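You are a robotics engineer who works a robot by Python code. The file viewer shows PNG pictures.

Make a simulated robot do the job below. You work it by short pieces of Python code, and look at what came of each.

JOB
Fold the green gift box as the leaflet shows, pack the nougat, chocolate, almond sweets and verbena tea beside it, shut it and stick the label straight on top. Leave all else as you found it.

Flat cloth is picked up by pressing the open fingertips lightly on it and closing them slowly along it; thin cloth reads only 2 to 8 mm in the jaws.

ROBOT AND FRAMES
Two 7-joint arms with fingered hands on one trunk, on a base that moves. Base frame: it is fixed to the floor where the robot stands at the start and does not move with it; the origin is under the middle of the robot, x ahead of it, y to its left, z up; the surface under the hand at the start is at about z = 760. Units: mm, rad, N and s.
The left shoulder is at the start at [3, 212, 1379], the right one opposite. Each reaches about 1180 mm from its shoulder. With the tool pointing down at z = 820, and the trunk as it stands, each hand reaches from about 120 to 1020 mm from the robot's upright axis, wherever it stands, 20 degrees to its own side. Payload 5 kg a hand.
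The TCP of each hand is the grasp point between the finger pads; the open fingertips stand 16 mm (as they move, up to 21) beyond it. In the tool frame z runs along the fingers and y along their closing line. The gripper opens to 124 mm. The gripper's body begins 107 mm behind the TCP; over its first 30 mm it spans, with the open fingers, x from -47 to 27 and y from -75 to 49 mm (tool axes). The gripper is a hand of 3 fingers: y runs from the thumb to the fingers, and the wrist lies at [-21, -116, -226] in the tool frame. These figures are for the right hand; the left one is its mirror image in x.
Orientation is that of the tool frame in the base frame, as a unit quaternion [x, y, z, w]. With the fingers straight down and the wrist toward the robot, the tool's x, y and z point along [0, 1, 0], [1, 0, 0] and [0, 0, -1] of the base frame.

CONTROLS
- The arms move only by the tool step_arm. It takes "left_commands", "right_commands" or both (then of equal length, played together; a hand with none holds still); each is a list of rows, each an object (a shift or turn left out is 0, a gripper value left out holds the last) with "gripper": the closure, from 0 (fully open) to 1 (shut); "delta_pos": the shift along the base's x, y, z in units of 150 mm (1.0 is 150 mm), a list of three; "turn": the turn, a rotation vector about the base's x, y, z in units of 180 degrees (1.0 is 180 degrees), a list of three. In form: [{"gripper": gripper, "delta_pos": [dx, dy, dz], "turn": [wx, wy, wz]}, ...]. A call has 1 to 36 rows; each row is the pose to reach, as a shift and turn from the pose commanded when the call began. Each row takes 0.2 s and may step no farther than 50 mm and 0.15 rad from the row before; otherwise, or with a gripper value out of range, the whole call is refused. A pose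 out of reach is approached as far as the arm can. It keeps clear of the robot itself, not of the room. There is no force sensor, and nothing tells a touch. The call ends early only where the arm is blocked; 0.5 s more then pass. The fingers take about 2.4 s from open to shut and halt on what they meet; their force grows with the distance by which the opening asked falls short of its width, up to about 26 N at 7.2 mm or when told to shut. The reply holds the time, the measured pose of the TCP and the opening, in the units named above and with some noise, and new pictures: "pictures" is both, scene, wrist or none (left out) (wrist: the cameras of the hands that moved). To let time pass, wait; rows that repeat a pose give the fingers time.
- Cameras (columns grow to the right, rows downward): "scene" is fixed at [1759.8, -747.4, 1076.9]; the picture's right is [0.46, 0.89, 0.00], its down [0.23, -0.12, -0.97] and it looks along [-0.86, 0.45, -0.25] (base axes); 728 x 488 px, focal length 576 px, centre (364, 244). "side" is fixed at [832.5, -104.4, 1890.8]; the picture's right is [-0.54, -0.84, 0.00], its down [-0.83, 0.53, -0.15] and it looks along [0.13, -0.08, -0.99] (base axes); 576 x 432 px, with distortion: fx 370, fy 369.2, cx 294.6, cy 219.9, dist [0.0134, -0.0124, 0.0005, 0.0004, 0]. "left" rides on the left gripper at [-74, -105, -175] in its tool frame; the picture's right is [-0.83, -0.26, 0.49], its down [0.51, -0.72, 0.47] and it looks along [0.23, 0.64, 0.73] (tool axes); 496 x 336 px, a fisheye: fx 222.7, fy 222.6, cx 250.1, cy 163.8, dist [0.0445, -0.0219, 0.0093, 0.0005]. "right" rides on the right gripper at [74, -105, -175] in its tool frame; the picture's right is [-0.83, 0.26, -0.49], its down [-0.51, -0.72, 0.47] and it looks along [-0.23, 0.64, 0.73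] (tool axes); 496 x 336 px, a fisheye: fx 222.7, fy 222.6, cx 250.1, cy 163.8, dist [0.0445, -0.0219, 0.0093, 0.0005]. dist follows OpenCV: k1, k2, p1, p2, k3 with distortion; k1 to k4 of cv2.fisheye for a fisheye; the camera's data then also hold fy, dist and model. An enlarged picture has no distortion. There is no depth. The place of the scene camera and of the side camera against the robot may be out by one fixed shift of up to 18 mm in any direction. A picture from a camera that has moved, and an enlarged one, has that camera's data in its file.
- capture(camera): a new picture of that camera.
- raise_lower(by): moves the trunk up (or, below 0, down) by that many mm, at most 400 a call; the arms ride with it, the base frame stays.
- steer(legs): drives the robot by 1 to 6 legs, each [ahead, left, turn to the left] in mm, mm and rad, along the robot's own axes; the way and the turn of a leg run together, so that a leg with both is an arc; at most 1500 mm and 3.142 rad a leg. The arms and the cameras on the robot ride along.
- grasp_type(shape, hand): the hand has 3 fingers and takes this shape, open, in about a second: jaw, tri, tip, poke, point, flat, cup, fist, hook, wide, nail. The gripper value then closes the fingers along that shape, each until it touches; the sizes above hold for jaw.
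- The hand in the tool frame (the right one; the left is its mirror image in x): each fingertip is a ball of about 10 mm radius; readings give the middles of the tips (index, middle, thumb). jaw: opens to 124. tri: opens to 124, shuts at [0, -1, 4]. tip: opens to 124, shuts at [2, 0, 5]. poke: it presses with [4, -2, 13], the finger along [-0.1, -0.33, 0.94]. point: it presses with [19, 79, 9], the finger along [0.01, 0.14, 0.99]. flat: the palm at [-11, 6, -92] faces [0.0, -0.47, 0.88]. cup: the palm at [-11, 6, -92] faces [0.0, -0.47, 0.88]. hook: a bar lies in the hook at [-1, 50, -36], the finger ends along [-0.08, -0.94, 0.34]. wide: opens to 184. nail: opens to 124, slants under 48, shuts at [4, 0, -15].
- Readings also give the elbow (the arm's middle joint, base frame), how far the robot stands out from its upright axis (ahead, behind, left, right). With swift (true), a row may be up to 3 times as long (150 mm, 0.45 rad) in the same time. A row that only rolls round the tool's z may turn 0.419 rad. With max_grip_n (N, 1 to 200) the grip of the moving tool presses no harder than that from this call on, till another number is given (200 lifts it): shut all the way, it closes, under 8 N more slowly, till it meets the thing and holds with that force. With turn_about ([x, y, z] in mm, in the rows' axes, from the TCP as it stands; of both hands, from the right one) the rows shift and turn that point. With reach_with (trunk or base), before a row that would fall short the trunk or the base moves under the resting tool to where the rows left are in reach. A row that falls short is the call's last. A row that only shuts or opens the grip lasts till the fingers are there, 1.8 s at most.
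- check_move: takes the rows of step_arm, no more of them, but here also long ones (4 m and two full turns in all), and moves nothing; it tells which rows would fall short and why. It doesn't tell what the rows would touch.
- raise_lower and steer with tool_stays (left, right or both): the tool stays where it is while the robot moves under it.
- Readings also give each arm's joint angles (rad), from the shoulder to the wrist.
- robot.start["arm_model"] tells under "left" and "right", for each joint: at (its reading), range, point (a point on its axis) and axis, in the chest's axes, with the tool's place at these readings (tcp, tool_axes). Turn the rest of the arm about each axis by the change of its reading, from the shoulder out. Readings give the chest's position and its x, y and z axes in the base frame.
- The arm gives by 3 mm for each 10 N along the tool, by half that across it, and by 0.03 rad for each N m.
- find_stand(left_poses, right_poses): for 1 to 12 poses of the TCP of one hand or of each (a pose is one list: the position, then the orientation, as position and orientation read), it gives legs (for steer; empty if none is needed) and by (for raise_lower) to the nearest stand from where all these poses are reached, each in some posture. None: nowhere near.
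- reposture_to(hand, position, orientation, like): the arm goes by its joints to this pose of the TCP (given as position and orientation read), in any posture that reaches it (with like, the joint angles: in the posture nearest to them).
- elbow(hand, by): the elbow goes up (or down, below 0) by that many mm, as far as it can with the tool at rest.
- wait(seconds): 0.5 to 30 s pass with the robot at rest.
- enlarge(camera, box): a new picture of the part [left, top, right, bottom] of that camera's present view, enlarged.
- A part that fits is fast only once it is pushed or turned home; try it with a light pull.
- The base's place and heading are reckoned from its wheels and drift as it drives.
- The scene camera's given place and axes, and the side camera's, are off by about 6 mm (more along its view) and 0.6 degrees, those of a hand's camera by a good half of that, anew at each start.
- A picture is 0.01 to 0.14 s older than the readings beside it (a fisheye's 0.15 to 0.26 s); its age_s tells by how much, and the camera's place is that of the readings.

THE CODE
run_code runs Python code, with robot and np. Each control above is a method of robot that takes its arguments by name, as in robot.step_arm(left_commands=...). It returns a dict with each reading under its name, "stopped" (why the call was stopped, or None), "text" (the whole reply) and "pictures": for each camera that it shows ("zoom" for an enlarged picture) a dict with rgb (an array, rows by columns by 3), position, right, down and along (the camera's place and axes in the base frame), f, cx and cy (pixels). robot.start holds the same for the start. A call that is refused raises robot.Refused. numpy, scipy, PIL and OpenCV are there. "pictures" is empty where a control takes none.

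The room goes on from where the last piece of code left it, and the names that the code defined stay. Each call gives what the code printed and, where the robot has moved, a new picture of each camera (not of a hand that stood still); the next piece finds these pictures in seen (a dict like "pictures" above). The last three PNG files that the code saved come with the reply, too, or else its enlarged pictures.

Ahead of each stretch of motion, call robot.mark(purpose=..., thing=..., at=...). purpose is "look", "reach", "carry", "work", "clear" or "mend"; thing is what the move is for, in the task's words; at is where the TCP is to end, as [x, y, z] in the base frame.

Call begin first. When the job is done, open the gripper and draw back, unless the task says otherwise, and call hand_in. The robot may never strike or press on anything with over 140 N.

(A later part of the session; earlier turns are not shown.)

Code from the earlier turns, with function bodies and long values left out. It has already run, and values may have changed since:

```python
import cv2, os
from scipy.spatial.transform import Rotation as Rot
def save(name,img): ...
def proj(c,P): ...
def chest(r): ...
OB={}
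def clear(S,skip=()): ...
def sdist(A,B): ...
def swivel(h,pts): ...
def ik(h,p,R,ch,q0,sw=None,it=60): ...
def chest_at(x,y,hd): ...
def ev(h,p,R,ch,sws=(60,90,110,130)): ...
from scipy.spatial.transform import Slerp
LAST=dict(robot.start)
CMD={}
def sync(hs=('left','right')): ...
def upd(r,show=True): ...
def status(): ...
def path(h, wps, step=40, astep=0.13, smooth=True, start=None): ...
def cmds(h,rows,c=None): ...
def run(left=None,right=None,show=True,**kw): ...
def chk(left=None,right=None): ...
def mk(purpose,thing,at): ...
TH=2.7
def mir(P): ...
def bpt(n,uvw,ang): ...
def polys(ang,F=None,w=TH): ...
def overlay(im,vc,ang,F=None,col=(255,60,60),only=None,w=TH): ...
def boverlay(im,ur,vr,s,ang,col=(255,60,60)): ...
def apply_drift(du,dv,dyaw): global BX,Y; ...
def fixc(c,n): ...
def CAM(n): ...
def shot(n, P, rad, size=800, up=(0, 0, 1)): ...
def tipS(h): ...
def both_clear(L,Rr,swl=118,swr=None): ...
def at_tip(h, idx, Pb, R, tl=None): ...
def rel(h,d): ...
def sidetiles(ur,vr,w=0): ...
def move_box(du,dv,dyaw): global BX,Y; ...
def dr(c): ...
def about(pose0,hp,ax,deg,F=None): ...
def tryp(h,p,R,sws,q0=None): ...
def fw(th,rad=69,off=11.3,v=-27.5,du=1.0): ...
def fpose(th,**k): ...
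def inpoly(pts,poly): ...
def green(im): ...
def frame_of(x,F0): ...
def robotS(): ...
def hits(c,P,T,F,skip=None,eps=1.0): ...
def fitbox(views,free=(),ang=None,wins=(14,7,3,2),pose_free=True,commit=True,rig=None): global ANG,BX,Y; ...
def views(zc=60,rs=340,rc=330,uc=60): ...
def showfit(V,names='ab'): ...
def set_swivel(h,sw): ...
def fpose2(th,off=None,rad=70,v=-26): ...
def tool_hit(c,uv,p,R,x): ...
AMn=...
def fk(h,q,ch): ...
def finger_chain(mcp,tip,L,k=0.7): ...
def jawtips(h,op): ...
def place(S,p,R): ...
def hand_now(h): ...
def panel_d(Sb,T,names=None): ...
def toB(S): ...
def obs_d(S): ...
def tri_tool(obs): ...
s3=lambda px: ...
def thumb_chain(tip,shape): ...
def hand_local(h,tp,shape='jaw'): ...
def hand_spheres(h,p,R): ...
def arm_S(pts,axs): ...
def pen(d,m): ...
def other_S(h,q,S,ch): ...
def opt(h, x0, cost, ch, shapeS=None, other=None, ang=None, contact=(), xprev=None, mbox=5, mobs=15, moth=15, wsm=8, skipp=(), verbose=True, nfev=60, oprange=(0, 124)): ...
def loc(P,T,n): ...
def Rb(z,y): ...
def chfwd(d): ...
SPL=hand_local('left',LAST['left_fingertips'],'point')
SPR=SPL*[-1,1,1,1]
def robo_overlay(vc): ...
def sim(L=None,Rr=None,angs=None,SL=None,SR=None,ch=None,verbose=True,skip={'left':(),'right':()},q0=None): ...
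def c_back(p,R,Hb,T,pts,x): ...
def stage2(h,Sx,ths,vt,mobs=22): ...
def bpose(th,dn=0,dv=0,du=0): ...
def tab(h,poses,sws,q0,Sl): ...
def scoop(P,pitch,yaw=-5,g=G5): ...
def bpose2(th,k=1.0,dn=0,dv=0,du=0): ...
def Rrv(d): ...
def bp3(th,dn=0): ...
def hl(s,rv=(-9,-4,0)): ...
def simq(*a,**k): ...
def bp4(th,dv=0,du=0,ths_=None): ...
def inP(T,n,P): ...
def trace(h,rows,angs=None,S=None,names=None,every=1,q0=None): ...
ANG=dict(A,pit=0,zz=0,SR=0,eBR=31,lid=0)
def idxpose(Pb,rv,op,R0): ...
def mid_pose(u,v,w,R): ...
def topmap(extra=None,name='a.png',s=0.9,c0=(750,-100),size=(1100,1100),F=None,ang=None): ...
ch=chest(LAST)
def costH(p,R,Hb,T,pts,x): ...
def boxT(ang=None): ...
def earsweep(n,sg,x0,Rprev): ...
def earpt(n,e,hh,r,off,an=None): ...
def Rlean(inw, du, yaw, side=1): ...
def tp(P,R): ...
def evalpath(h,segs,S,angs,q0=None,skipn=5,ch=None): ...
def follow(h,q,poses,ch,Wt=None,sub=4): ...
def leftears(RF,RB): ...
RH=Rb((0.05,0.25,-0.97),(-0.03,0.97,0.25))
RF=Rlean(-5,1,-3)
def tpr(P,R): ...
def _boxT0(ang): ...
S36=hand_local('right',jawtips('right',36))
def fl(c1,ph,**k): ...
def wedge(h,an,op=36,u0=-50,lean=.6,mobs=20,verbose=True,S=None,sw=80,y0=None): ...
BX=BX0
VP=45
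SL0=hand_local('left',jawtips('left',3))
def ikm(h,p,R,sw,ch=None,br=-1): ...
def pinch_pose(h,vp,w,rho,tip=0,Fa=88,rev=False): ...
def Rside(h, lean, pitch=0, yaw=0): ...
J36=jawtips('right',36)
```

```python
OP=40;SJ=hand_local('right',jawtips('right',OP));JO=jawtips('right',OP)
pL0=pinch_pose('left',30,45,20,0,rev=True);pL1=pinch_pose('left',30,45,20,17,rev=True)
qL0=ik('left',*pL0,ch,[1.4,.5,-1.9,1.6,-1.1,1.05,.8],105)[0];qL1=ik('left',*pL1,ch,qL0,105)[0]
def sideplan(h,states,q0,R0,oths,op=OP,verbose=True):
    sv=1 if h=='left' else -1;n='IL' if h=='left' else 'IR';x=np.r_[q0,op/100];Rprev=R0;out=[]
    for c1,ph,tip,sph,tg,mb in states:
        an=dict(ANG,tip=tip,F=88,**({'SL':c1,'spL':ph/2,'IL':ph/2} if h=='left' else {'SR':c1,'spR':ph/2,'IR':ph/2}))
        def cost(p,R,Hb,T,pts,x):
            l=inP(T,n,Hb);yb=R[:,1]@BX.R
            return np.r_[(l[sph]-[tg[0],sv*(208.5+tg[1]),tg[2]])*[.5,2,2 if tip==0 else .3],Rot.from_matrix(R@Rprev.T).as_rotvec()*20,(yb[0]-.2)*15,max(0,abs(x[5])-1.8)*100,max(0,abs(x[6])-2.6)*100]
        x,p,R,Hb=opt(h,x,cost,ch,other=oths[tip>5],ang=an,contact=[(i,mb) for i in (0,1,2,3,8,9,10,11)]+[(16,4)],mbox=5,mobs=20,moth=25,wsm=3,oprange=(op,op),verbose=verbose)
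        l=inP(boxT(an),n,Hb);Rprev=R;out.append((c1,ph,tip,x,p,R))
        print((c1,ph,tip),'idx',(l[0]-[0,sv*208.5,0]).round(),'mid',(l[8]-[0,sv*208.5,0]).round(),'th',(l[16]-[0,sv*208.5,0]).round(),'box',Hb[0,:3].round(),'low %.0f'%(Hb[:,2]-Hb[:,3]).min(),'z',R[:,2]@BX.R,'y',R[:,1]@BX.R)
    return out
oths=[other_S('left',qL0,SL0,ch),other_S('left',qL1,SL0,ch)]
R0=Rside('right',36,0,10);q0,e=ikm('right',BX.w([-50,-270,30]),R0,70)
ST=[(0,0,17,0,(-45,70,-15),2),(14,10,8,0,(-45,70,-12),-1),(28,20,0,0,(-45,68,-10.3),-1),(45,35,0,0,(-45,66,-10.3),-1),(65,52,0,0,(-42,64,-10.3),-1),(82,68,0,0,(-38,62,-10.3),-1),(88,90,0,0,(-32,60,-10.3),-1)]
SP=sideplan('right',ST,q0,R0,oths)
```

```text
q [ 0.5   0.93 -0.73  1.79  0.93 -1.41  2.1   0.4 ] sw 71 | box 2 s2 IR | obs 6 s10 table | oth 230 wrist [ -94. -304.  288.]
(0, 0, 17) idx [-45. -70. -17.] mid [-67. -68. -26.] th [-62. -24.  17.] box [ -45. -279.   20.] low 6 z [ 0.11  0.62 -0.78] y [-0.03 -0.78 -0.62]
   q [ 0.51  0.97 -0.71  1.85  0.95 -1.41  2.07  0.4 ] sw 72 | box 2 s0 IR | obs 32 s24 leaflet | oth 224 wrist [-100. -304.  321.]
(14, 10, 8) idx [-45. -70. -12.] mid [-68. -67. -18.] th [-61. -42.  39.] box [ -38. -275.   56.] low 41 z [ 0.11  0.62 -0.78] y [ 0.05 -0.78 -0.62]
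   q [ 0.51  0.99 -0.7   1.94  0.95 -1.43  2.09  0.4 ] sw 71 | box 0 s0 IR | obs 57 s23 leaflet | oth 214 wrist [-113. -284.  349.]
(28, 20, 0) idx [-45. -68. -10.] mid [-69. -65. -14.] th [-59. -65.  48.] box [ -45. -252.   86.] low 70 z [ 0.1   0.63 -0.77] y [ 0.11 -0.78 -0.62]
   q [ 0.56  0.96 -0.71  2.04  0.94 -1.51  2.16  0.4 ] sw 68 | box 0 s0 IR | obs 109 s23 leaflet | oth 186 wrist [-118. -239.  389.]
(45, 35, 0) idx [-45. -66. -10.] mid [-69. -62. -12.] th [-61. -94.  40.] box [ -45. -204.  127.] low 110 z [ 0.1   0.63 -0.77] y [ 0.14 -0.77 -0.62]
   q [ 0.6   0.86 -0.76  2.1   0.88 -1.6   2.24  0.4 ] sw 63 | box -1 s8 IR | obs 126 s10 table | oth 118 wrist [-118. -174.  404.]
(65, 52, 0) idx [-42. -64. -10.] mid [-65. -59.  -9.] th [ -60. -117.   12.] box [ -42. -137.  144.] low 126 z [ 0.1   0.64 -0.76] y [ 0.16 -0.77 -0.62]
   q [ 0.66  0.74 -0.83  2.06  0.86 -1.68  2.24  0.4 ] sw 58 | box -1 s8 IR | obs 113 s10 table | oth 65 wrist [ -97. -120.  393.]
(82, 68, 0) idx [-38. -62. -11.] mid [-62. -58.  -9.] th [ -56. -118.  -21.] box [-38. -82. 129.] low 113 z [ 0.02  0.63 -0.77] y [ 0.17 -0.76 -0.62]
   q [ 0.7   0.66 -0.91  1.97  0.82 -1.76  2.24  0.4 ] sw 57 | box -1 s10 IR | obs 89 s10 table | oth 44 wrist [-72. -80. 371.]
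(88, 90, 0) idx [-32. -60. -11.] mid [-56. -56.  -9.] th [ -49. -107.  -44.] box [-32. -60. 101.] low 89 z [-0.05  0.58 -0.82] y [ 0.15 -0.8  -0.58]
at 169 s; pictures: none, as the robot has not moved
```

```python
cl=CMD['left'];cr=CMD['right']
pP,RP=pL0;up=-RP[:,2]
Rm=Slerp([0,1],Rot.from_matrix([cl[1],RP]))
LA=path('left',[tp([-24,118,44],RF),tp([-18,142,60],RF),tp([-18,138,112],Rm(.15).as_matrix()),[BX.w([-62,85,135]),Rm(.9).as_matrix(),0.]],step=26)
Rn=Rb((0.1,0.35,-0.93),(1,-0.1,0.05))
RA=[cr]*3+path('right',[tpr([-5,33,35],RH),tpr([-8,5,115],Slerp([0,1],Rot.from_matrix([RH,Rn]))(.25).as_matrix()),[BX.w([-50,-165,165]),Rn,0.]],step=30)
print(len(LA),len(RA))
qA=sim(LA,RA,SL=SPL,SR=SPR,angs=dict(ANG),skip={'left':(0,1,2,3,4),'right':(0,1,2)})
g30=1-30/124;gO=1-OP/124
LB=path('left',[[pP+up*62,RP,.55],[pP+up*45,RP,g30],[pP,RP,g30]],step=22,start=LA[-1])
_,_,_,x0,pS,RS=SP[0];preS=pS+BX.R@[0,-28,0]
RBk=path('right',[[preS+BX.R@[-10,10,70],Slerp([0,1],Rot.from_matrix([Rn,RS]))(.85).as_matrix(),gO],[preS,RS,gO]],step=26,start=RA[-1])
print(len(LB),len(RBk))
ql=trace('left',LB,q0=qA['left'],angs=dict(ANG));qr=trace('right',RBk,q0=qA['right'],angs=dict(ANG))
```

```text
14 18
left obs (54, 0, 0, 'table') box (22, 0, 16, 'eFL') ikerr 0.0 lim 0.42 |q6|min 0.45 sw end 99 q [ 1.47  0.66 -1.86  1.75 -1.07  1.1   1.05]
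right obs (14, 0, 0, 'table') box (5, 0, 28, 'eBR') ikerr 0.0 lim 0.36 |q6|min 0.36 sw end 86 q [ 0.67  1.18 -1.04  2.15  0.56 -0.72  1.23]
between 73 at 0 of 18
11 14
0 g0.08 sw99 q6 1.10 e0 disp 72 s0 i [-133.   76.  124.] t [ -0.  86. 131.] [('eBL', 54, 16), ('F', 54, 0), ('eFL', 59, 16)]
1 g0.17 sw99 q6 1.10 e0 disp 72 s0 i [-132.   72.  121.] t [-10.  78. 127.] [('F', 51, 0), ('eFL', 58, 16), ('eBL', 59, 16)]
2 g0.25 sw99 q6 1.10 e0 disp 73 s0 i [-130.   68.  117.] t [-18.  70. 124.] [('F', 47, 0), ('eFL', 58, 16), ('eBL', 66, 16)]
3 g0.34 sw98 q6 1.10 e0 disp 73 s2 i [-128.   65.  112.] t [-26.  64. 119.] [('F', 42, 0), ('eFL', 59, 16), ('tuck', 69, 50)]
4 g0.42 sw98 q6 1.11 e0 disp 72 s2 i [-124.   62.  108.] t [-33.  58. 114.] [('F', 37, 0), ('eFL', 60, 16), ('tuck', 68, 50)]
5 g0.51 sw98 q6 1.11 e0 disp 72 s2 i [-120.   60.  103.] t [-40.  53. 109.] [('F', 31, 0), ('eFL', 61, 0), ('tuck', 66, 50)]
6 g0.59 sw98 q6 1.11 e0 disp 73 s2 i [-116.   57.   98.] t [-46.  50. 104.] [('F', 25, 0), ('eFL', 60, 0), ('tuck', 65, 50)]
7 g0.68 sw98 q6 1.11 e0 disp 75 s2 i [-110.   55.   92.] t [-51.  48.  98.] [('F', 17, 0), ('eFL', 58, 0), ('tuck', 63, 50)]
8 g0.76 sw98 q6 1.10 e0 disp 75 s12 i [-105.   53.   84.] t [-56.  46.  90.] [('F', 10, 0), ('eFL', 58, 2), ('tuck', 60, 50)]
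9 g0.76 sw98 q6 1.09 e0 disp 67 s12 i [-104.   46.   67.] t [-55.  39.  73.] [('F', 10, 0), ('tuck', 55, 50), ('eFL', 57, 19)]
10 g0.76 sw98 q6 1.08 e0 table 32 s0 i [-103.   37.   42.] t [-54.  30.  48.] [('F', 11, 0), ('base', 35, 16), ('tuck', 48, 50)]
0 g0.06 sw87 q6 -0.78 e0 leaflet 143 s15 i [  14. -185.  164.] t [-121. -165.  161.] [('F', 88, 16), ('eFR', 89, 16), ('dR', 90, 0)]
1 g0.12 sw87 q6 -0.83 e0 leaflet 124 s15 i [   5. -205.  158.] t [-119. -173.  164.] [('F', 93, 16), ('eFR', 95, 16), ('dR', 100, 0)]
2 g0.18 sw87 q6 -0.88 e0 leaflet 105 s15 i [  -3. -222.  152.] t [-116. -182.  165.] [('F', 98, 16), ('eFR', 100, 16), ('dR', 112, 0)]
3 g0.25 sw87 q6 -0.94 e0 leaflet 88 s15 i [ -11. -238.  146.] t [-112. -190.  165.] [('F', 102, 16), ('eFR', 104, 16), ('IR', 123, 8)]
4 g0.31 sw87 q6 -0.99 e0 leaflet 72 s14 i [ -19. -252.  139.] t [-107. -199.  164.] [('F', 106, 16), ('eFR', 108, 16), ('IR', 117, 8)]
5 g0.37 sw87 q6 -1.04 e0 leaflet 58 s14 i [ -26. -264.  132.] t [-101. -208.  161.] [('F', 110, 16), ('IR', 110, 8), ('eFR', 111, 16)]
6 g0.43 sw86 q6 -1.09 e0 leaflet 45 s14 i [ -32. -274.  125.] t [ -95. -217.  157.] [('IR', 103, 8), ('F', 113, 16), ('eFR', 114, 16)]
7 g0.49 sw85 q6 -1.14 e0 leaflet 34 s14 i [ -38. -282.  117.] t [ -88. -226.  151.] [('IR', 97, 8), ('F', 117, 16), ('eFR', 118, 16)]
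8 g0.55 sw85 q6 -1.19 e0 leaflet 26 s14 i [ -42. -288.  109.] t [ -82. -234.  144.] [('IR', 90, 8), ('F', 120, 16), ('eFR', 120, 16)]
9 g0.61 sw84 q6 -1.23 e0 leaflet 19 s14 i [ -46. -293.  101.] t [ -75. -242.  136.] [('IR', 83, 8), ('spR', 118, 8), ('SR', 123, 8)]
10 g0.67 sw83 q6 -1.28 e0 leaflet 14 s14 i [ -48. -295.   93.] t [ -68. -249.  126.] [('IR', 76, 8), ('spR', 113, 8), ('SR', 118, 8)]
11 g0.68 sw82 q6 -1.29 e0 leaflet 6 s15 i [ -48. -300.   76.] t [ -63. -253.  111.] [('IR', 61, 8), ('spR', 105, 8), ('SR', 109, 16)]
12 g0.68 sw82 q6 -1.29 e0 leaflet -5 s15 i [ -46. -304.   49.] t [ -57. -257.   86.] [('IR', 36, 8), ('spR', 86, 16), ('SR', 89, 16)]
13 g0.68 sw81 q6 -1.29 e0 leaflet -7 s15 i [ -45. -307.   20.] t [ -51. -260.   57.] [('IR', 12, 8), ('spR', 64, 16), ('SR', 69, 16)]
at 169 s; pictures: none, as the robot has not moved
```

```python
DV=10
preS=pS+BX.R@[-52,DV,0]
RA=[cr]*3+path('right',[tpr([-5,33,35],RH),tpr([-8,5,115],Slerp([0,1],Rot.from_matrix([RH,Rn]))(.25).as_matrix()),[BX.w([-70,-160,165]),Rn,0.]],step=30)
qA=sim(LA,RA,SL=SPL,SR=SPR,angs=dict(ANG),skip={'left':(0,1,2,3,4),'right':(0,1,2)})
RBk=path('right',[[preS+BX.R@[-8,14,62],Slerp([0,1],Rot.from_matrix([Rn,RS]))(.85).as_matrix(),gO],[preS,RS,gO]],step=26,start=RA[-1])
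qr=trace('right',RBk+path('right',[[pS+BX.R@[0,DV,0],RS,gO]],step=13,start=RBk[-1]),q0=qA['right'],angs=dict(ANG),every=1)
v=shot('side',BX.w([-80,-340,60]),170,size=(800,800));im=v['rgb'].copy()
c,hf,R=OB['leaflet'];C=np.array([c+R@(hf*np.array([a,b,0])) for a,b in((-1,-1),(-1,1),(1,1),(1,-1))]);cv2.polylines(im,[proj(v,C).astype(np.int32)],True,(255,0,0),1);save('a.png',im)
v=shot('scene',BX.w([-60,-380,130]),200,size=(800,800));im=v['rgb'].copy();cv2.polylines(im,[proj(v,C).astype(np.int32)],True,(255,0,0),1);save('b.png',im)
```

```text
left obs (54, 0, 0, 'table') box (22, 0, 16, 'eFL') ikerr 0.0 lim 0.42 |q6|min 0.45 sw end 99 q [ 1.47  0.66 -1.86  1.75 -1.07  1.1   1.05]
right obs (14, 0, 0, 'table') box (5, 0, 28, 'eBR') ikerr 0.0 lim 0.32 |q6|min 0.36 sw end 87 q [ 0.63  1.2  -1.02  2.19  0.52 -0.73  1.26]
between 73 at 0 of 18
0 g0.06 sw87 q6 -0.80 e0 tray 148 s16 i [  -9. -175.  163.] t [-143. -153.  161.] [('eFR', 91, 0), ('eBR', 93, 0), ('F', 94, 16)]
1 g0.13 sw87 q6 -0.86 e0 leaflet 142 s14 i [ -20. -189.  157.] t [-143. -156.  164.] [('eFR', 92, 0), ('F', 97, 16), ('eBR', 100, 0)]
2 g0.19 sw87 q6 -0.93 e0 leaflet 127 s13 i [ -31. -202.  151.] t [-142. -160.  165.] [('eFR', 96, 0), ('F', 98, 16), ('eBR', 109, 0)]
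3 g0.26 sw87 q6 -0.99 e0 leaflet 113 s12 i [ -42. -214.  143.] t [-140. -164.  164.] [('F', 98, 16), ('eFR', 99, 16), ('eBR', 118, 0)]
4 g0.32 sw86 q6 -1.05 e0 leaflet 100 s12 i [ -52. -224.  135.] t [-137. -170.  161.] [('F', 97, 16), ('eFR', 98, 16), ('IR', 113, 8)]
5 g0.39 sw86 q6 -1.10 e0 leaflet 89 s12 i [ -62. -232.  127.] t [-133. -176.  157.] [('F', 95, 16), ('eFR', 96, 16), ('IR', 105, 8)]
6 g0.45 sw85 q6 -1.15 e0 leaflet 80 s12 i [ -72. -239.  118.] t [-130. -182.  151.] [('F', 93, 16), ('eFR', 94, 16), ('IR', 98, 8)]
7 g0.52 sw85 q6 -1.20 e0 leaflet 73 s12 i [ -80. -245.  109.] t [-126. -189.  143.] [('F', 91, 16), ('IR', 92, 8), ('eFR', 92, 16)]
8 g0.58 sw84 q6 -1.24 e0 leaflet 69 s12 i [ -88. -249.   99.] t [-122. -196.  134.] [('IR', 87, 10), ('F', 90, 16), ('eFR', 91, 16)]
9 g0.65 sw84 q6 -1.28 e0 rcup 62 s12 i [ -95. -252.   89.] t [-119. -204.  123.] [('IR', 80, 0), ('spR', 89, 0), ('F', 90, 16)]
10 g0.68 sw83 q6 -1.30 e0 rcup 49 s12 i [-100. -256.   76.] t [-117. -210.  110.] [('IR', 68, 0), ('spR', 81, 0), ('SR', 83, 0)]
11 g0.68 sw83 q6 -1.30 e0 rcup 44 s13 i [ -99. -263.   50.] t [-111. -216.   86.] [('IR', 44, 0), ('spR', 66, 0), ('SR', 69, 0)]
12 g0.68 sw82 q6 -1.30 e0 table 6 s10 i [ -97. -269.   20.] t [-103. -222.   57.] [('IR', 20, 0), ('spR', 53, 16), ('SR', 53, 16)]
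13 g0.68 sw81 q6 -1.31 e0 table 6 s10 i [ -84. -269.   20.] t [ -90. -222.   57.] [('IR', 11, 0), ('spR', 48, 16), ('SR', 49, 16)]
14 g0.68 sw79 q6 -1.32 e0 table 6 s10 i [ -71. -269.   20.] t [ -77. -222.   57.] [('IR', 7, 0), ('spR', 46, 16), ('SR', 48, 16)]
15 g0.68 sw78 q6 -1.33 e0 table 6 s10 i [ -58. -269.   20.] t [ -64. -222.   57.] [('IR', 7, 0), ('spR', 46, 16), ('SR', 48, 16)]
16 g0.68 sw77 q6 -1.34 e0 table 6 s10 i [ -45. -269.   20.] t [ -51. -222.   57.] [('IR', 3, 10), ('spR', 46, 16), ('SR', 48, 16)]
at 169 s; pictures: a.png, b.png
```

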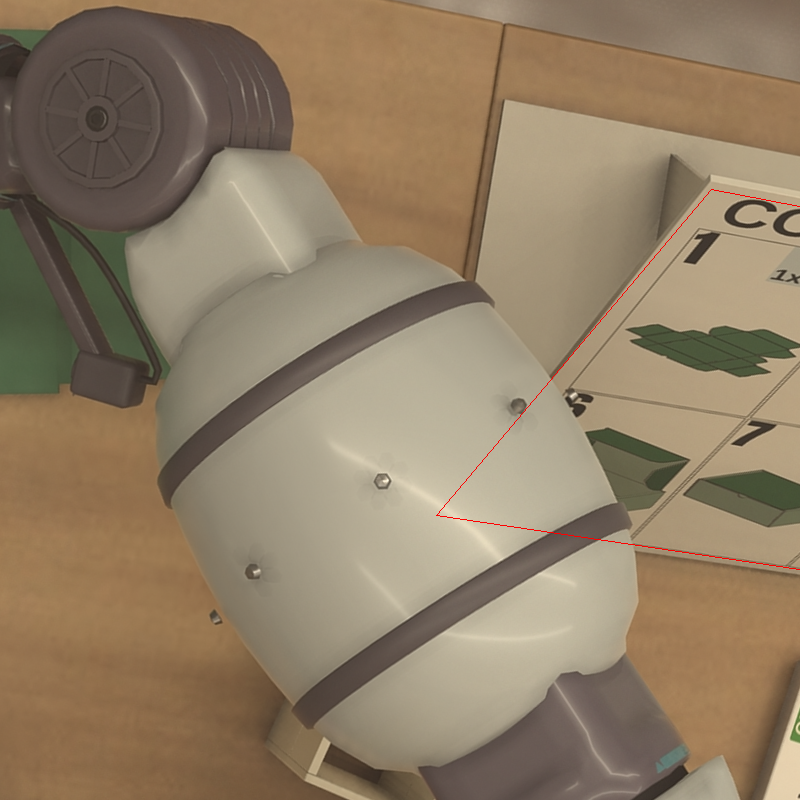

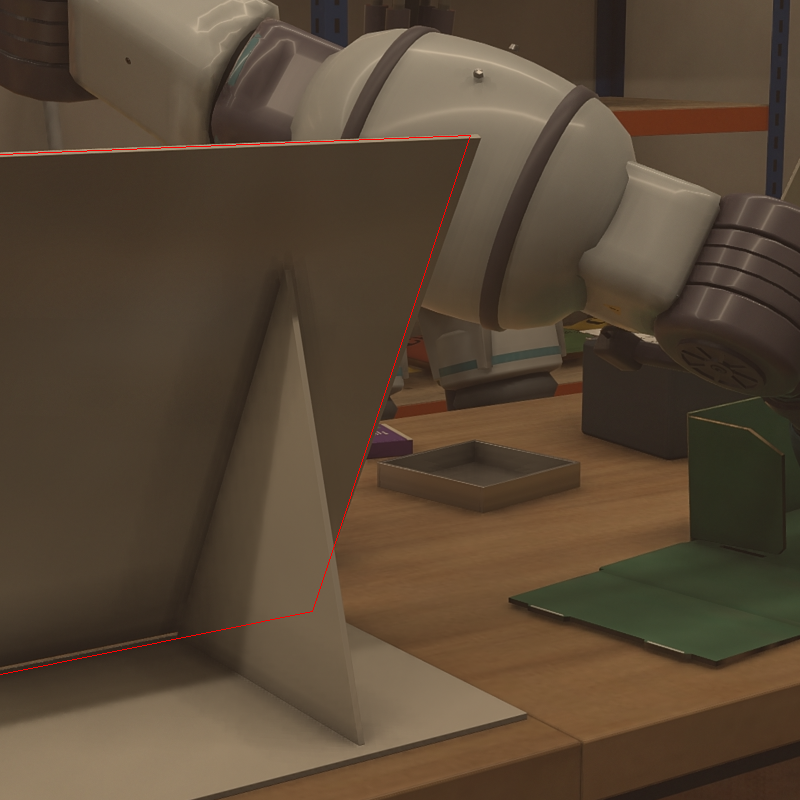

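```python
def minobs(h,rows,S=None,q0=None,ex=('table',)):
    ch=chest(LAST);qs=follow(h,LAST[h+'_joint angles'] if q0 is None else q0,[(a[0],a[1]) for a in rows],ch);m={}
    for q,a in zip(qs,rows):
        od=obs_d(other_S(h,q,S if S is not None else hand_local(h,jawtips(h,124*(1-a[2]))),ch)).min(1)
        for k,d in zip(OB,od):
            if k not in ex: m[k]=min(m.get(k,1e9),d)
    return {k:round(d) for k,d in m.items() if d<70}
mR=minobs('right',RA,SPR);mL=minobs('left',LA,SPL);print(mR,mL)
if min(list(mR.values())+list(mL.values())+[99])>20:
    mk('reach','front wall and right side flap of the gift box',LA[-1][0])
    run(LA,RA,show=False)
    for h in('left','right'):
        r=robot.grasp_type(shape='jaw',hand=h);CMD[h][2]=0.;upd(r,False)
    status()
    V=views(zc=80,uc=0,rs=330,rc=320)
    F,A=fitbox(V,['B','F','lid'],ang=dict(ANG),commit=True)
    save('a.png',overlay(V[0]['rgb'],V[0],A,F));save('b.png',overlay(V[1]['rgb'],V[1],A,F))
```

```text
{'leaflet': 50} {'disp': 66}
left jaw tcp(box) [-59.81  84.34 139.9 ] err [ 2.19 -0.66  4.9 ] [ 0.08 -0.42 -0.14] open 124.0 sw 99 (136, 'lstand')
    tips(tool) [[-8.9, 70.9, 4.6], [16.0, 72.3, 4.6], [-0.2, -72.3, 1.5]] box [[-130.8, 80.8, 131.1], [-128.8, 57.1, 138.8], [11.7, 94.8, 140.1]] q [1.477, 0.66, -1.847, 1.759, -1.079, 1.103, 1.054]
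right jaw tcp(box) [ -71.07 -159.71  164.3 ] err [-1.07  0.29 -0.7 ] [ 0.02 -0.22 -0.02] open 114.1 sw 88 (170, 'leaflet')
    tips(tool) [[8.1, 71.2, 4.0], [-16.2, 66.9, 5.3], [0.4, -68.1, 2.7]] box [[0.6, -158.3, 168.5], [-5.4, -180.0, 158.3], [-138.3, -151.2, 157.1]] q [0.63, 1.21, -1.033, 2.196, 0.508, -0.721, 1.276]
fit [ 0.02 -0.26 -0.05] {'B': 76.7, 'F': 84.9, 'lid': -0.3} med res 0.32 {'F': 52, 'B': 2, 'lid': 6, 'tuck': 44, 'eBL': 2, 'dL': 15, 'SL': 15, 'IL': 23, 'dR': 29, 'SR': 44, 'IR': 63, 'base': 1, 'eFL': 1, 'eFR': 9, 'spR': 1}
at 191 s; pictures: scene, right, left, side, a.png, b.png
```

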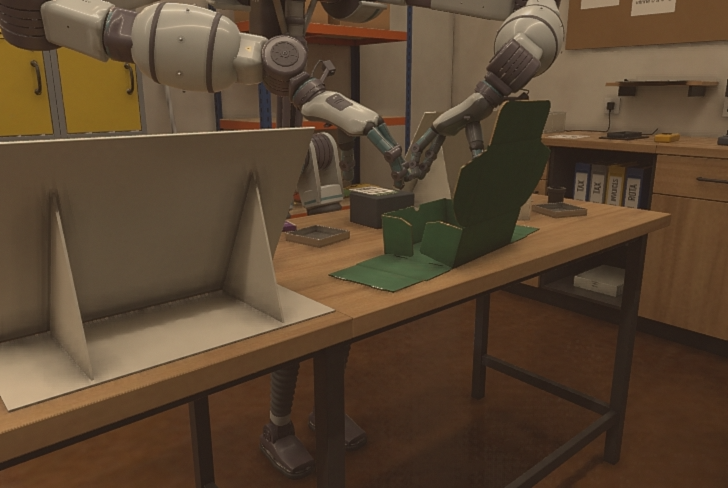

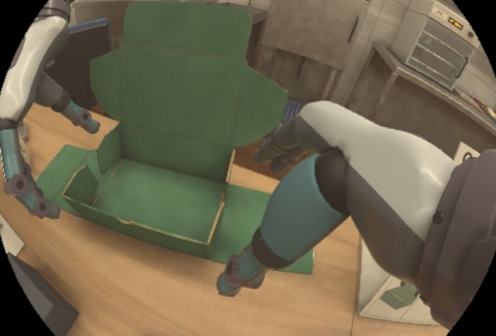

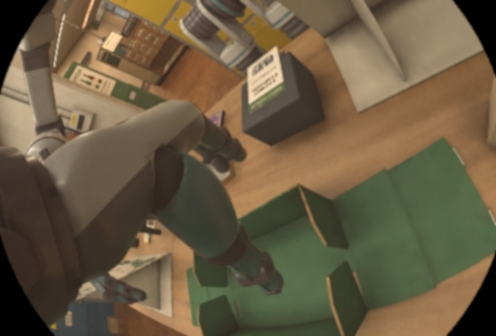

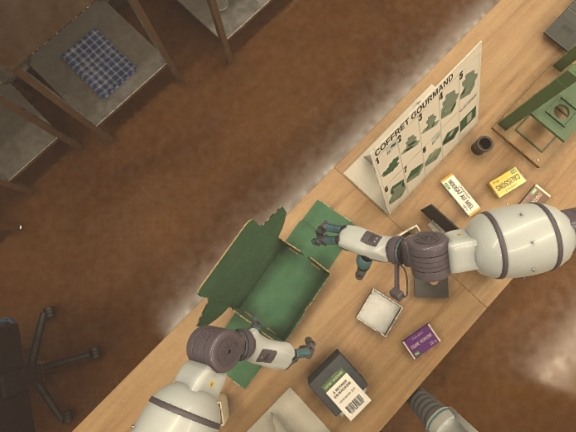

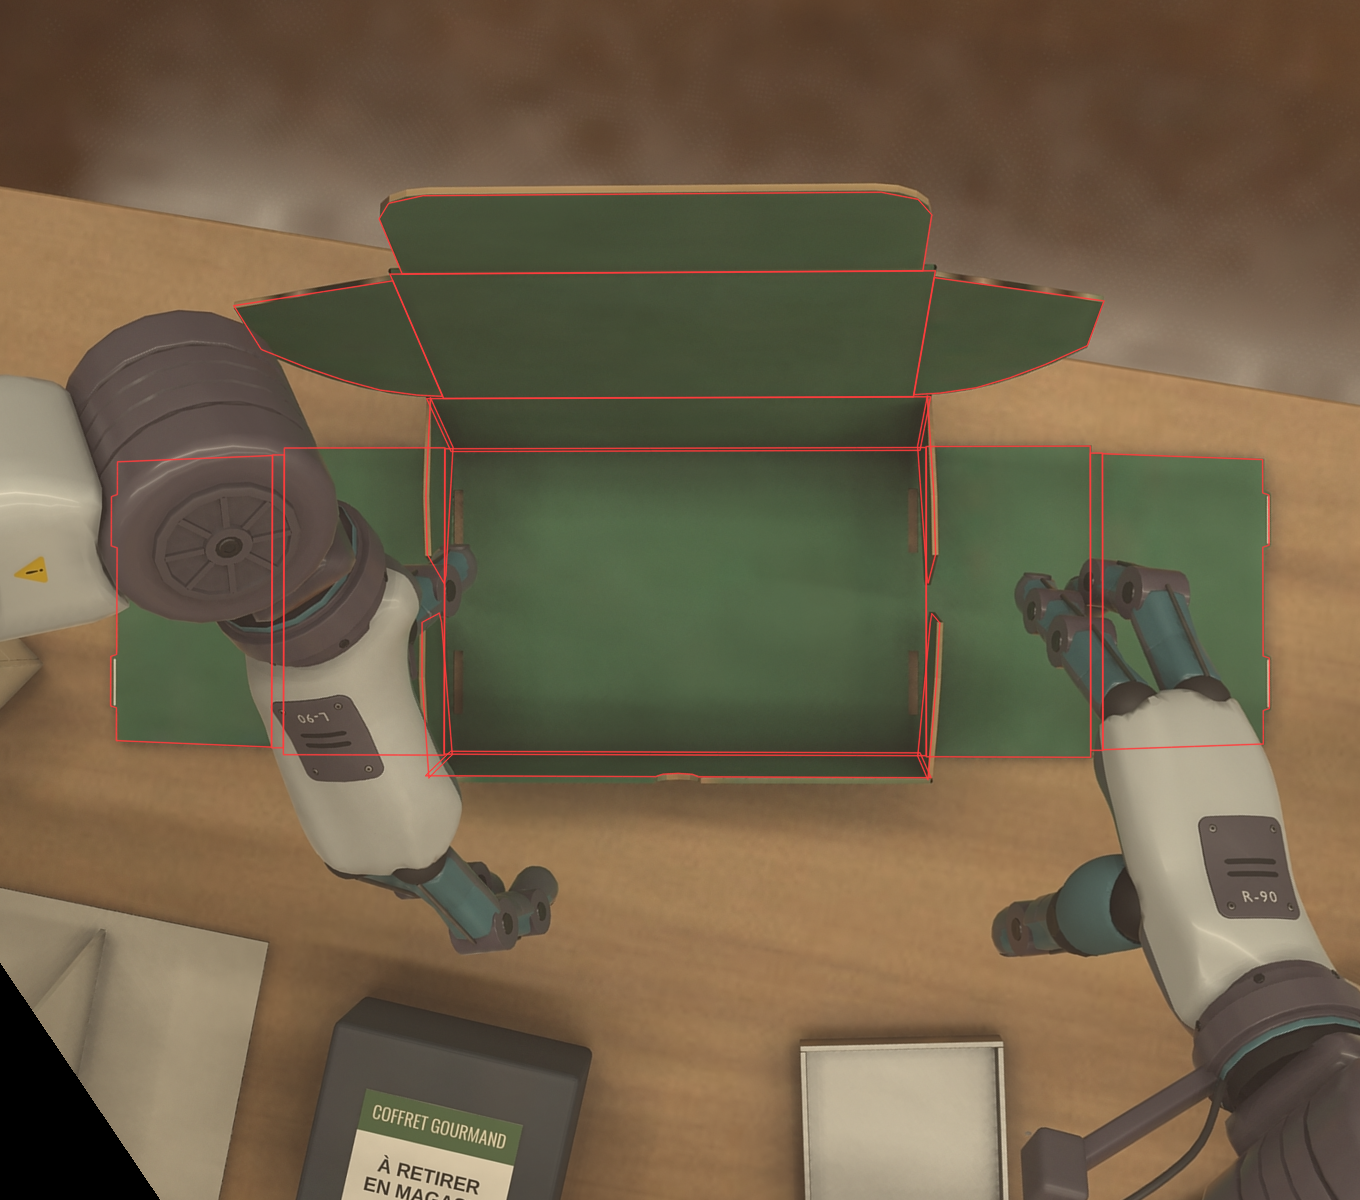

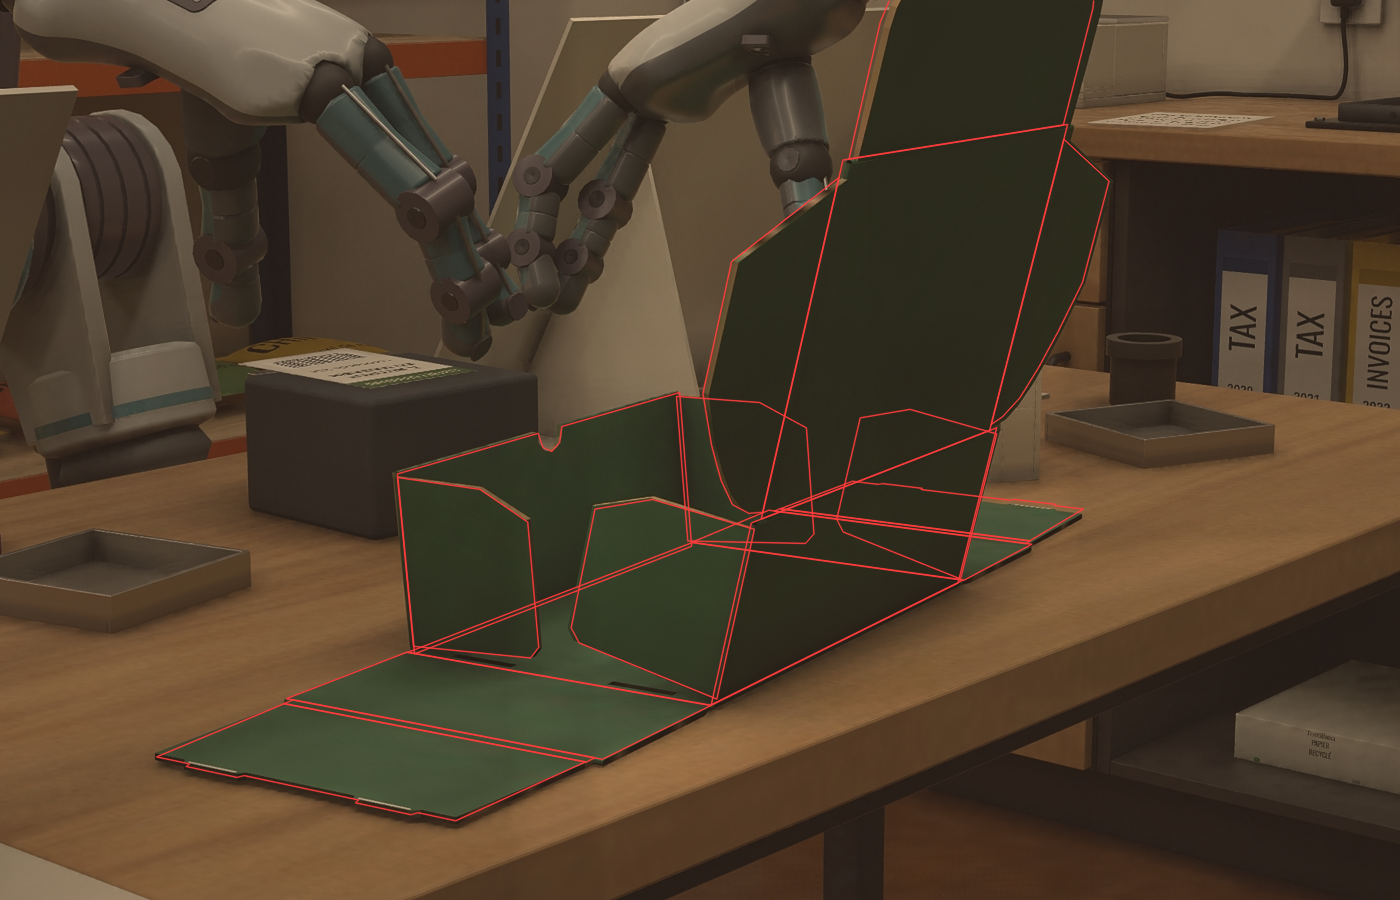

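```python
CMD['left'][0]=CMD['left'][0]+BX.R@[1,-.6,4.5]
pP,RP=pinch_pose('left',30,45,20,0,Fa=87,rev=True);up=-RP[:,2]
LB=path('left',[[pP+up*72,RP,.6],[pP+up*50,RP,g30],[pP,RP,g30]],step=20)
RBk=path('right',[[preS+BX.R@[-8,14,62],Slerp([0,1],Rot.from_matrix([Rn,RS]))(.85).as_matrix(),gO],[preS+[0,0,14],RS,gO],[preS+[0,0,2],RS,gO]],step=26)
LB=[LB[0]]*0+LB
print(len(LB),len(RBk),minobs('left',LB),minobs('right',RBk))
mk('reach','front wall and right side flap of the gift box',pP)
run(LB+[[pP,RP,.9],[pP,RP,1.],[pP,RP,1.],[pP,RP,1.]],RBk)
V=views(zc=80,uc=0,rs=330,rc=320)
F,A=fitbox(V,['B','F','lid'],ang=dict(ANG),commit=False)
save('a.png',overlay(V[0]['rgb'],V[0],A,F));save('b.png',overlay(V[1]['rgb'],V[1],A,F))
```

```text
12 13 {'disp': 60} {'leaflet': 31, 'rcup': 43}
left jaw tcp(box) [-79.07  31.42  50.1 ] err [0.98 0.05 0.08] [-0.34 -0.15  0.07] open 0.0 sw 98 (84, 'disp')
    tips(tool) [[-16.3, 4.6, 4.6], [15.2, 8.6, 4.1], [-1.9, -10.6, 4.1]] box [[-83.1, 45.1, 39.9], [-87.7, 15.7, 51.1], [-68.2, 31.8, 46.2]] q [1.361, 0.503, -1.88, 1.618, -1.15, 1.063, 0.908]
right jaw tcp(box) [-104.94 -246.43   39.6 ] err [-0.97  0.93 -3.51] [ 0.19 -0.33  0.05] open 41.2 sw 83 (31, 'leaflet')
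    tips(tool) [[8.3, 29.3, 4.6], [-15.7, 29.7, 4.0], [-0.5, -30.7, 3.2]] box [[-96.8, -267.2, 18.3], [-120.8, -265.8, 16.8], [-104.4, -220.4, 56.2]] q [0.539, 1.075, -0.916, 1.915, 0.967, -1.279, 2.238]
fit [ 3.08 -3.97 -3.9 ] {'B': 76.7, 'F': 82.6, 'lid': -0.1} med res 0.35 {'F': 38, 'B': 1, 'lid': 6, 'tuck': 46, 'dL': 23, 'SL': 17, 'dR': 38, 'SR': 45, 'IR': 61, 'base': 2, 'IL': 18, 'eFR': 8, 'spR': 1}
at 197 s; pictures: scene, right, left, side, a.png, b.png
```

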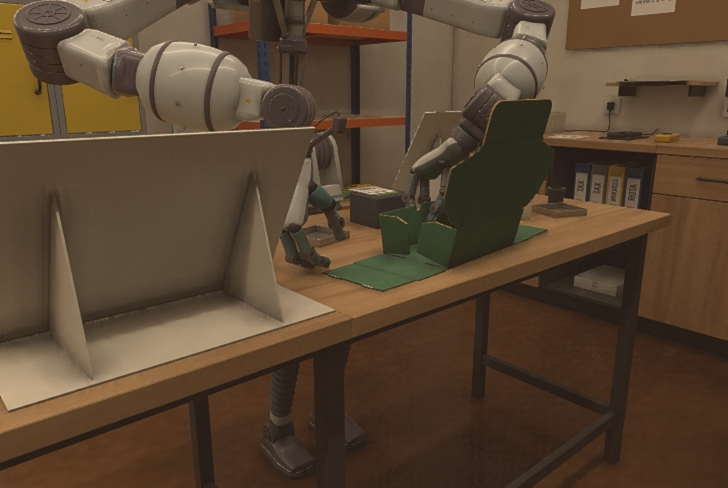

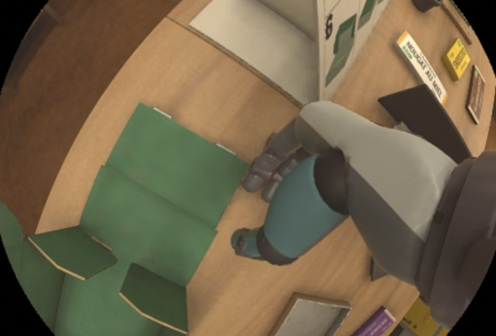

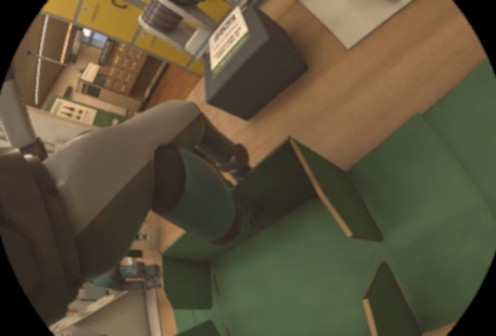

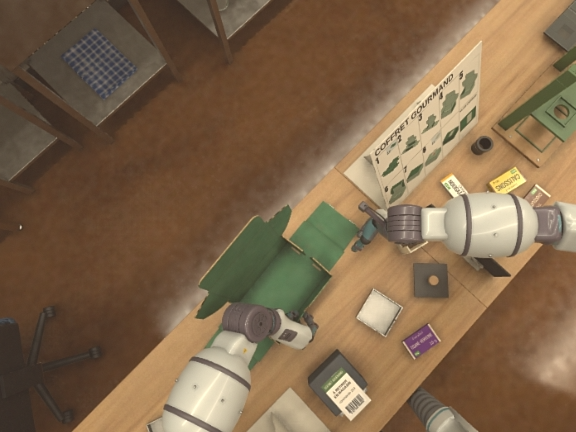

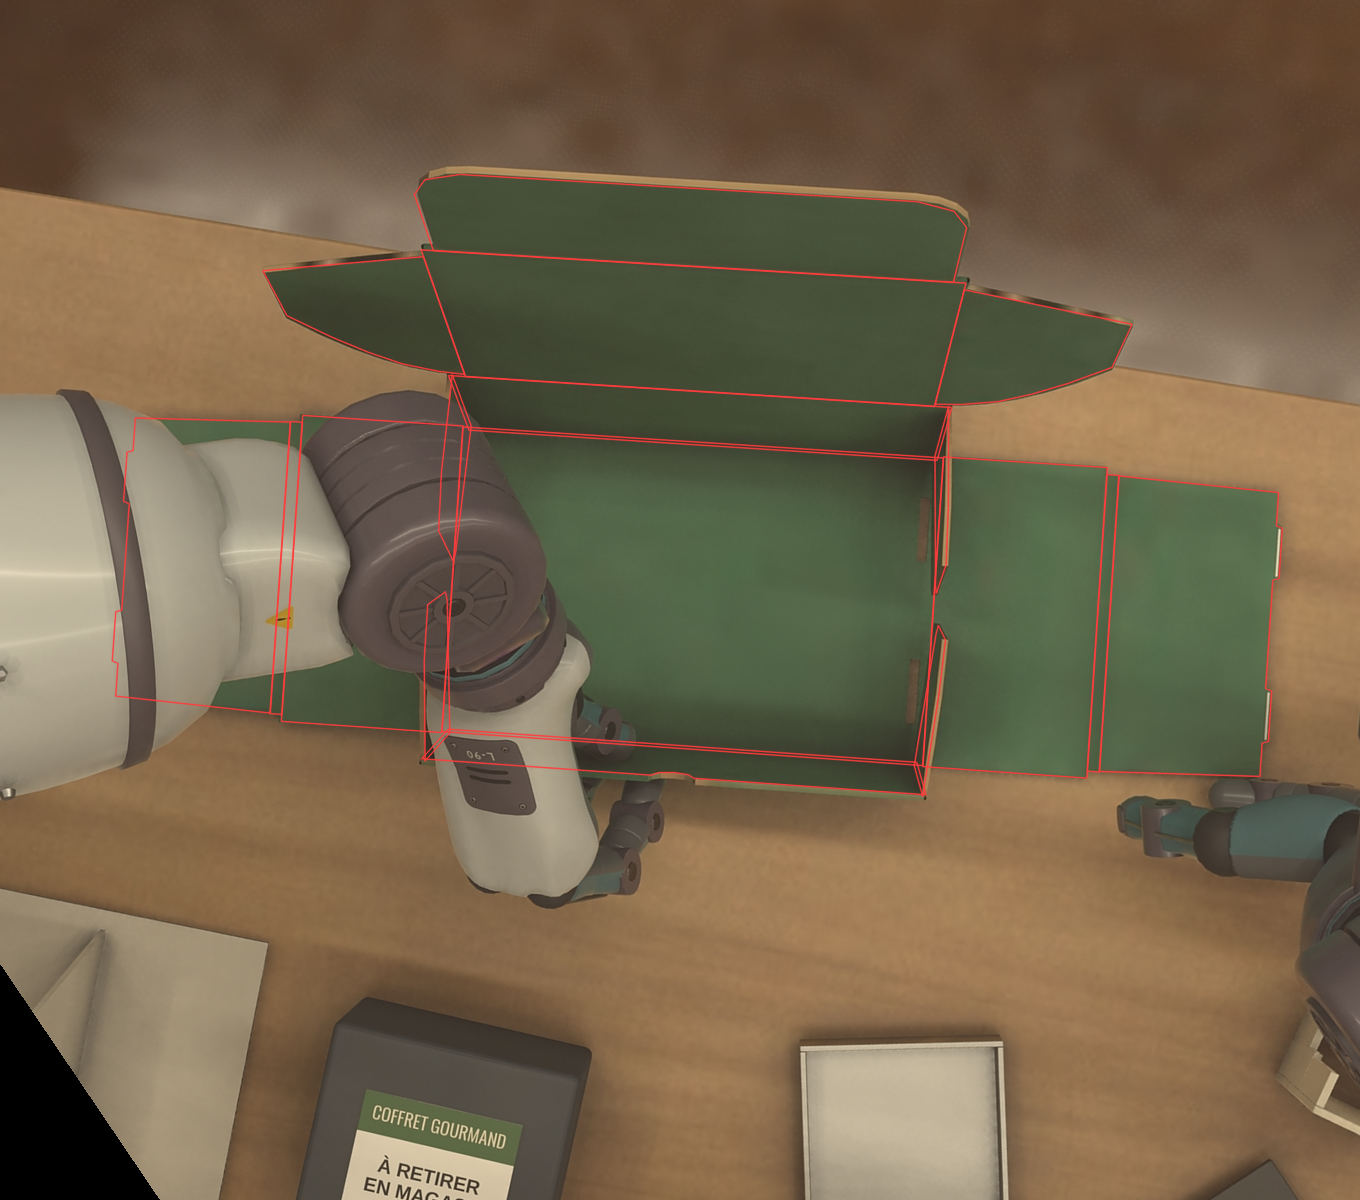

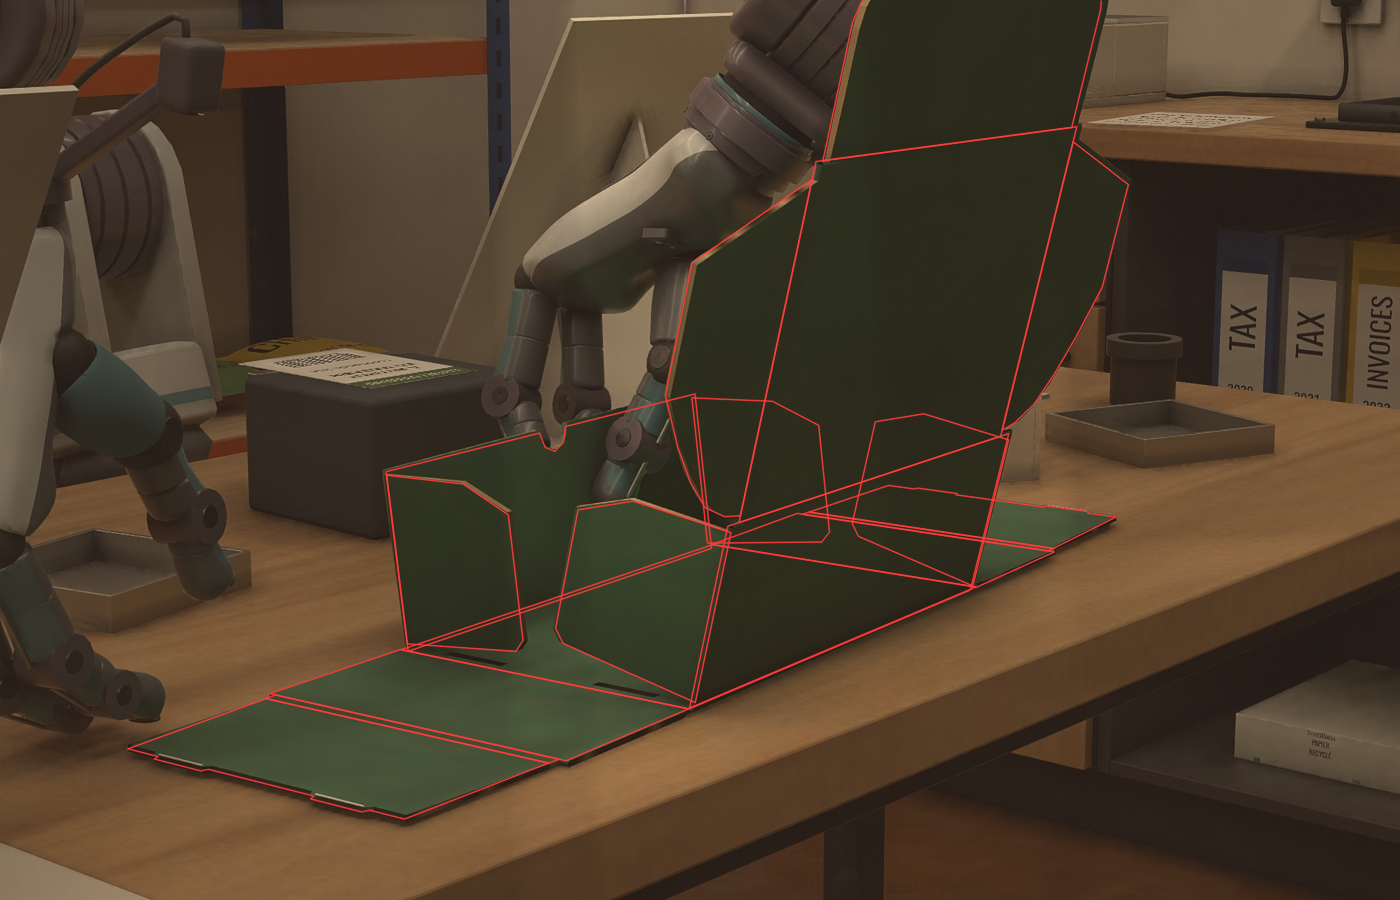

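```python
Fold=BX;BX=F;Y=np.degrees(BX.yaw);ANG=dict(A)
def boxclear(Fr_,pts=None):
    P=np.array([[*Fr_.w([a,b,2]),0] for a in np.linspace(-72,72,9) for b in(-290,290)] if pts is None else [[*Fr_.w(p),0] for p in pts])
    return {n:round(d) for n,d in zip(OB,obs_d(P).min(1)) if d<100 and n!='table'}
HOLD=[CMD['left'][0].copy(),CMD['left'][1].copy(),1.0]
F0=BX;HL=(F0.b(HOLD[0]),F0.R.T@HOLD[1])
def hold(Fr_,tip=0,dz=0,HL_=None):
    Pb,Rb_=HL_ or HL;R2=Rot.from_rotvec([0,np.radians(tip),0]).as_matrix();c=np.array([78.,0,0])
    return [Fr_.w(c+R2@(Pb-c)+[0,0,dz]),Fr_.R@R2@Rb_,1.0]
SPb=[(c1,ph,tip,Fold.b(p),Fold.R.T@R) for c1,ph,tip,x,p,R in SP]
def sp(i,Fr_,d=(0,0,0)): return [Fr_.w(SPb[i][3]+np.array(d)),Fr_.R@SPb[i][4],gO]
for du,dv,dy in((0,0,0),(0,12,0),(0,12,2),(0,14,3.5)):
    F1=frame_of([du,dv,dy],F0);rows=path('right',[sp(i,F1) for i in range(7)],step=12)
    print((du,dv,dy),boxclear(F1),minobs('right',rows))
```

```text
(0, 0, 0) {'leaflet': 95, 'lcup': 36, 'rcup': 97} {'leaflet': 21, 'rcup': 56}
(0, 12, 0) {'lcup': 24} {'leaflet': 31, 'rcup': 56}
(0, 12, 2) {'lcup': 27} {'leaflet': 28, 'rcup': 58}
(0, 14, 3.5) {'lfin1': 100, 'lcup': 25} {'leaflet': 28, 'rcup': 59}
at 197 s; pictures: none, as the robot has not moved
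```

```python
F1=frame_of([0,10,1],F0)
rows=[hold(frame_of([0,10*s,1*s],F0),17*s) for s in(.15,.35,.6,.82,1)]
mk('work','gift box: tip it to get under the right side flap',rows[-1][0])
run(rows,None)
BX=F1;Y=np.degrees(BX.yaw)
V=views(zc=80,uc=20,rs=330,rc=320)
F,A=fitbox(V,['B','F','lid','pit','rol','zz','SR'],ang=dict(ANG,tip=17,B=74),commit=False)
save('a.png',overlay(V[0]['rgb'],V[0],A,F));save('b.png',overlay(V[1]['rgb'],V[1],A,F))
T=boxT(A);print('corner',BX.b(F.w(T['IR'][0]@[-70.6,-287.5,0]+T['IR'][1])),'at u-45',BX.b(F.w(T['IR'][0]@[-45,-287.5,0]+T['IR'][1])))
```

```text
left jaw tcp(box) [-63.67  39.55  95.1 ] err [ 0.42  1.07 -0.49] [-0.06 -0.2  -0.05] open 0.0 sw 96 (153, 'disp')
    tips(tool) [[-11.2, 6.0, 4.9], [16.4, 7.7, 4.8], [-2.1, -10.2, 3.2]] box [[-72.2, 47.9, 88.5], [-69.5, 21.9, 97.7], [-54.8, 41.3, 89.1]] q [1.342, 0.464, -1.789, 1.403, -0.866, 1.368, 0.812]
right jaw tcp(box) [ -91.07 -249.31   39.5 ] err [-0.84  0.8  -3.61] [ 0.22 -0.31  0.05] open 41.2 sw 83 (31, 'leaflet')
    tips(tool) [[8.3, 29.3, 4.6], [-15.7, 29.7, 4.0], [-0.5, -30.7, 3.2]] box [[-81.6, -269.5, 18.2], [-105.5, -269.7, 16.7], [-92.3, -223.3, 56.1]] q [0.539, 1.075, -0.916, 1.915, 0.967, -1.279, 2.238]
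fit [0.31 0.77 0.35] {'B': 76.9, 'F': 81.7, 'lid': -0.6, 'pit': -0.3, 'rol': 0.1, 'zz': -1.0, 'SR': 0.9} med res 0.21 {'base': 18, 'F': 44, 'B': 1, 'lid': 4, 'tuck': 45, 'eFL': 5, 'dL': 15, 'SL': 20, 'IL': 28, 'eBR': 5, 'eFR': 9, 'dR': 29, 'SR': 45, 'IR': 78}
corner [ -61.27 -287.11   45.88] at u-45 [ -36.84 -286.96   38.25]
at 199 s; pictures: scene, left, side, a.png, b.png
```

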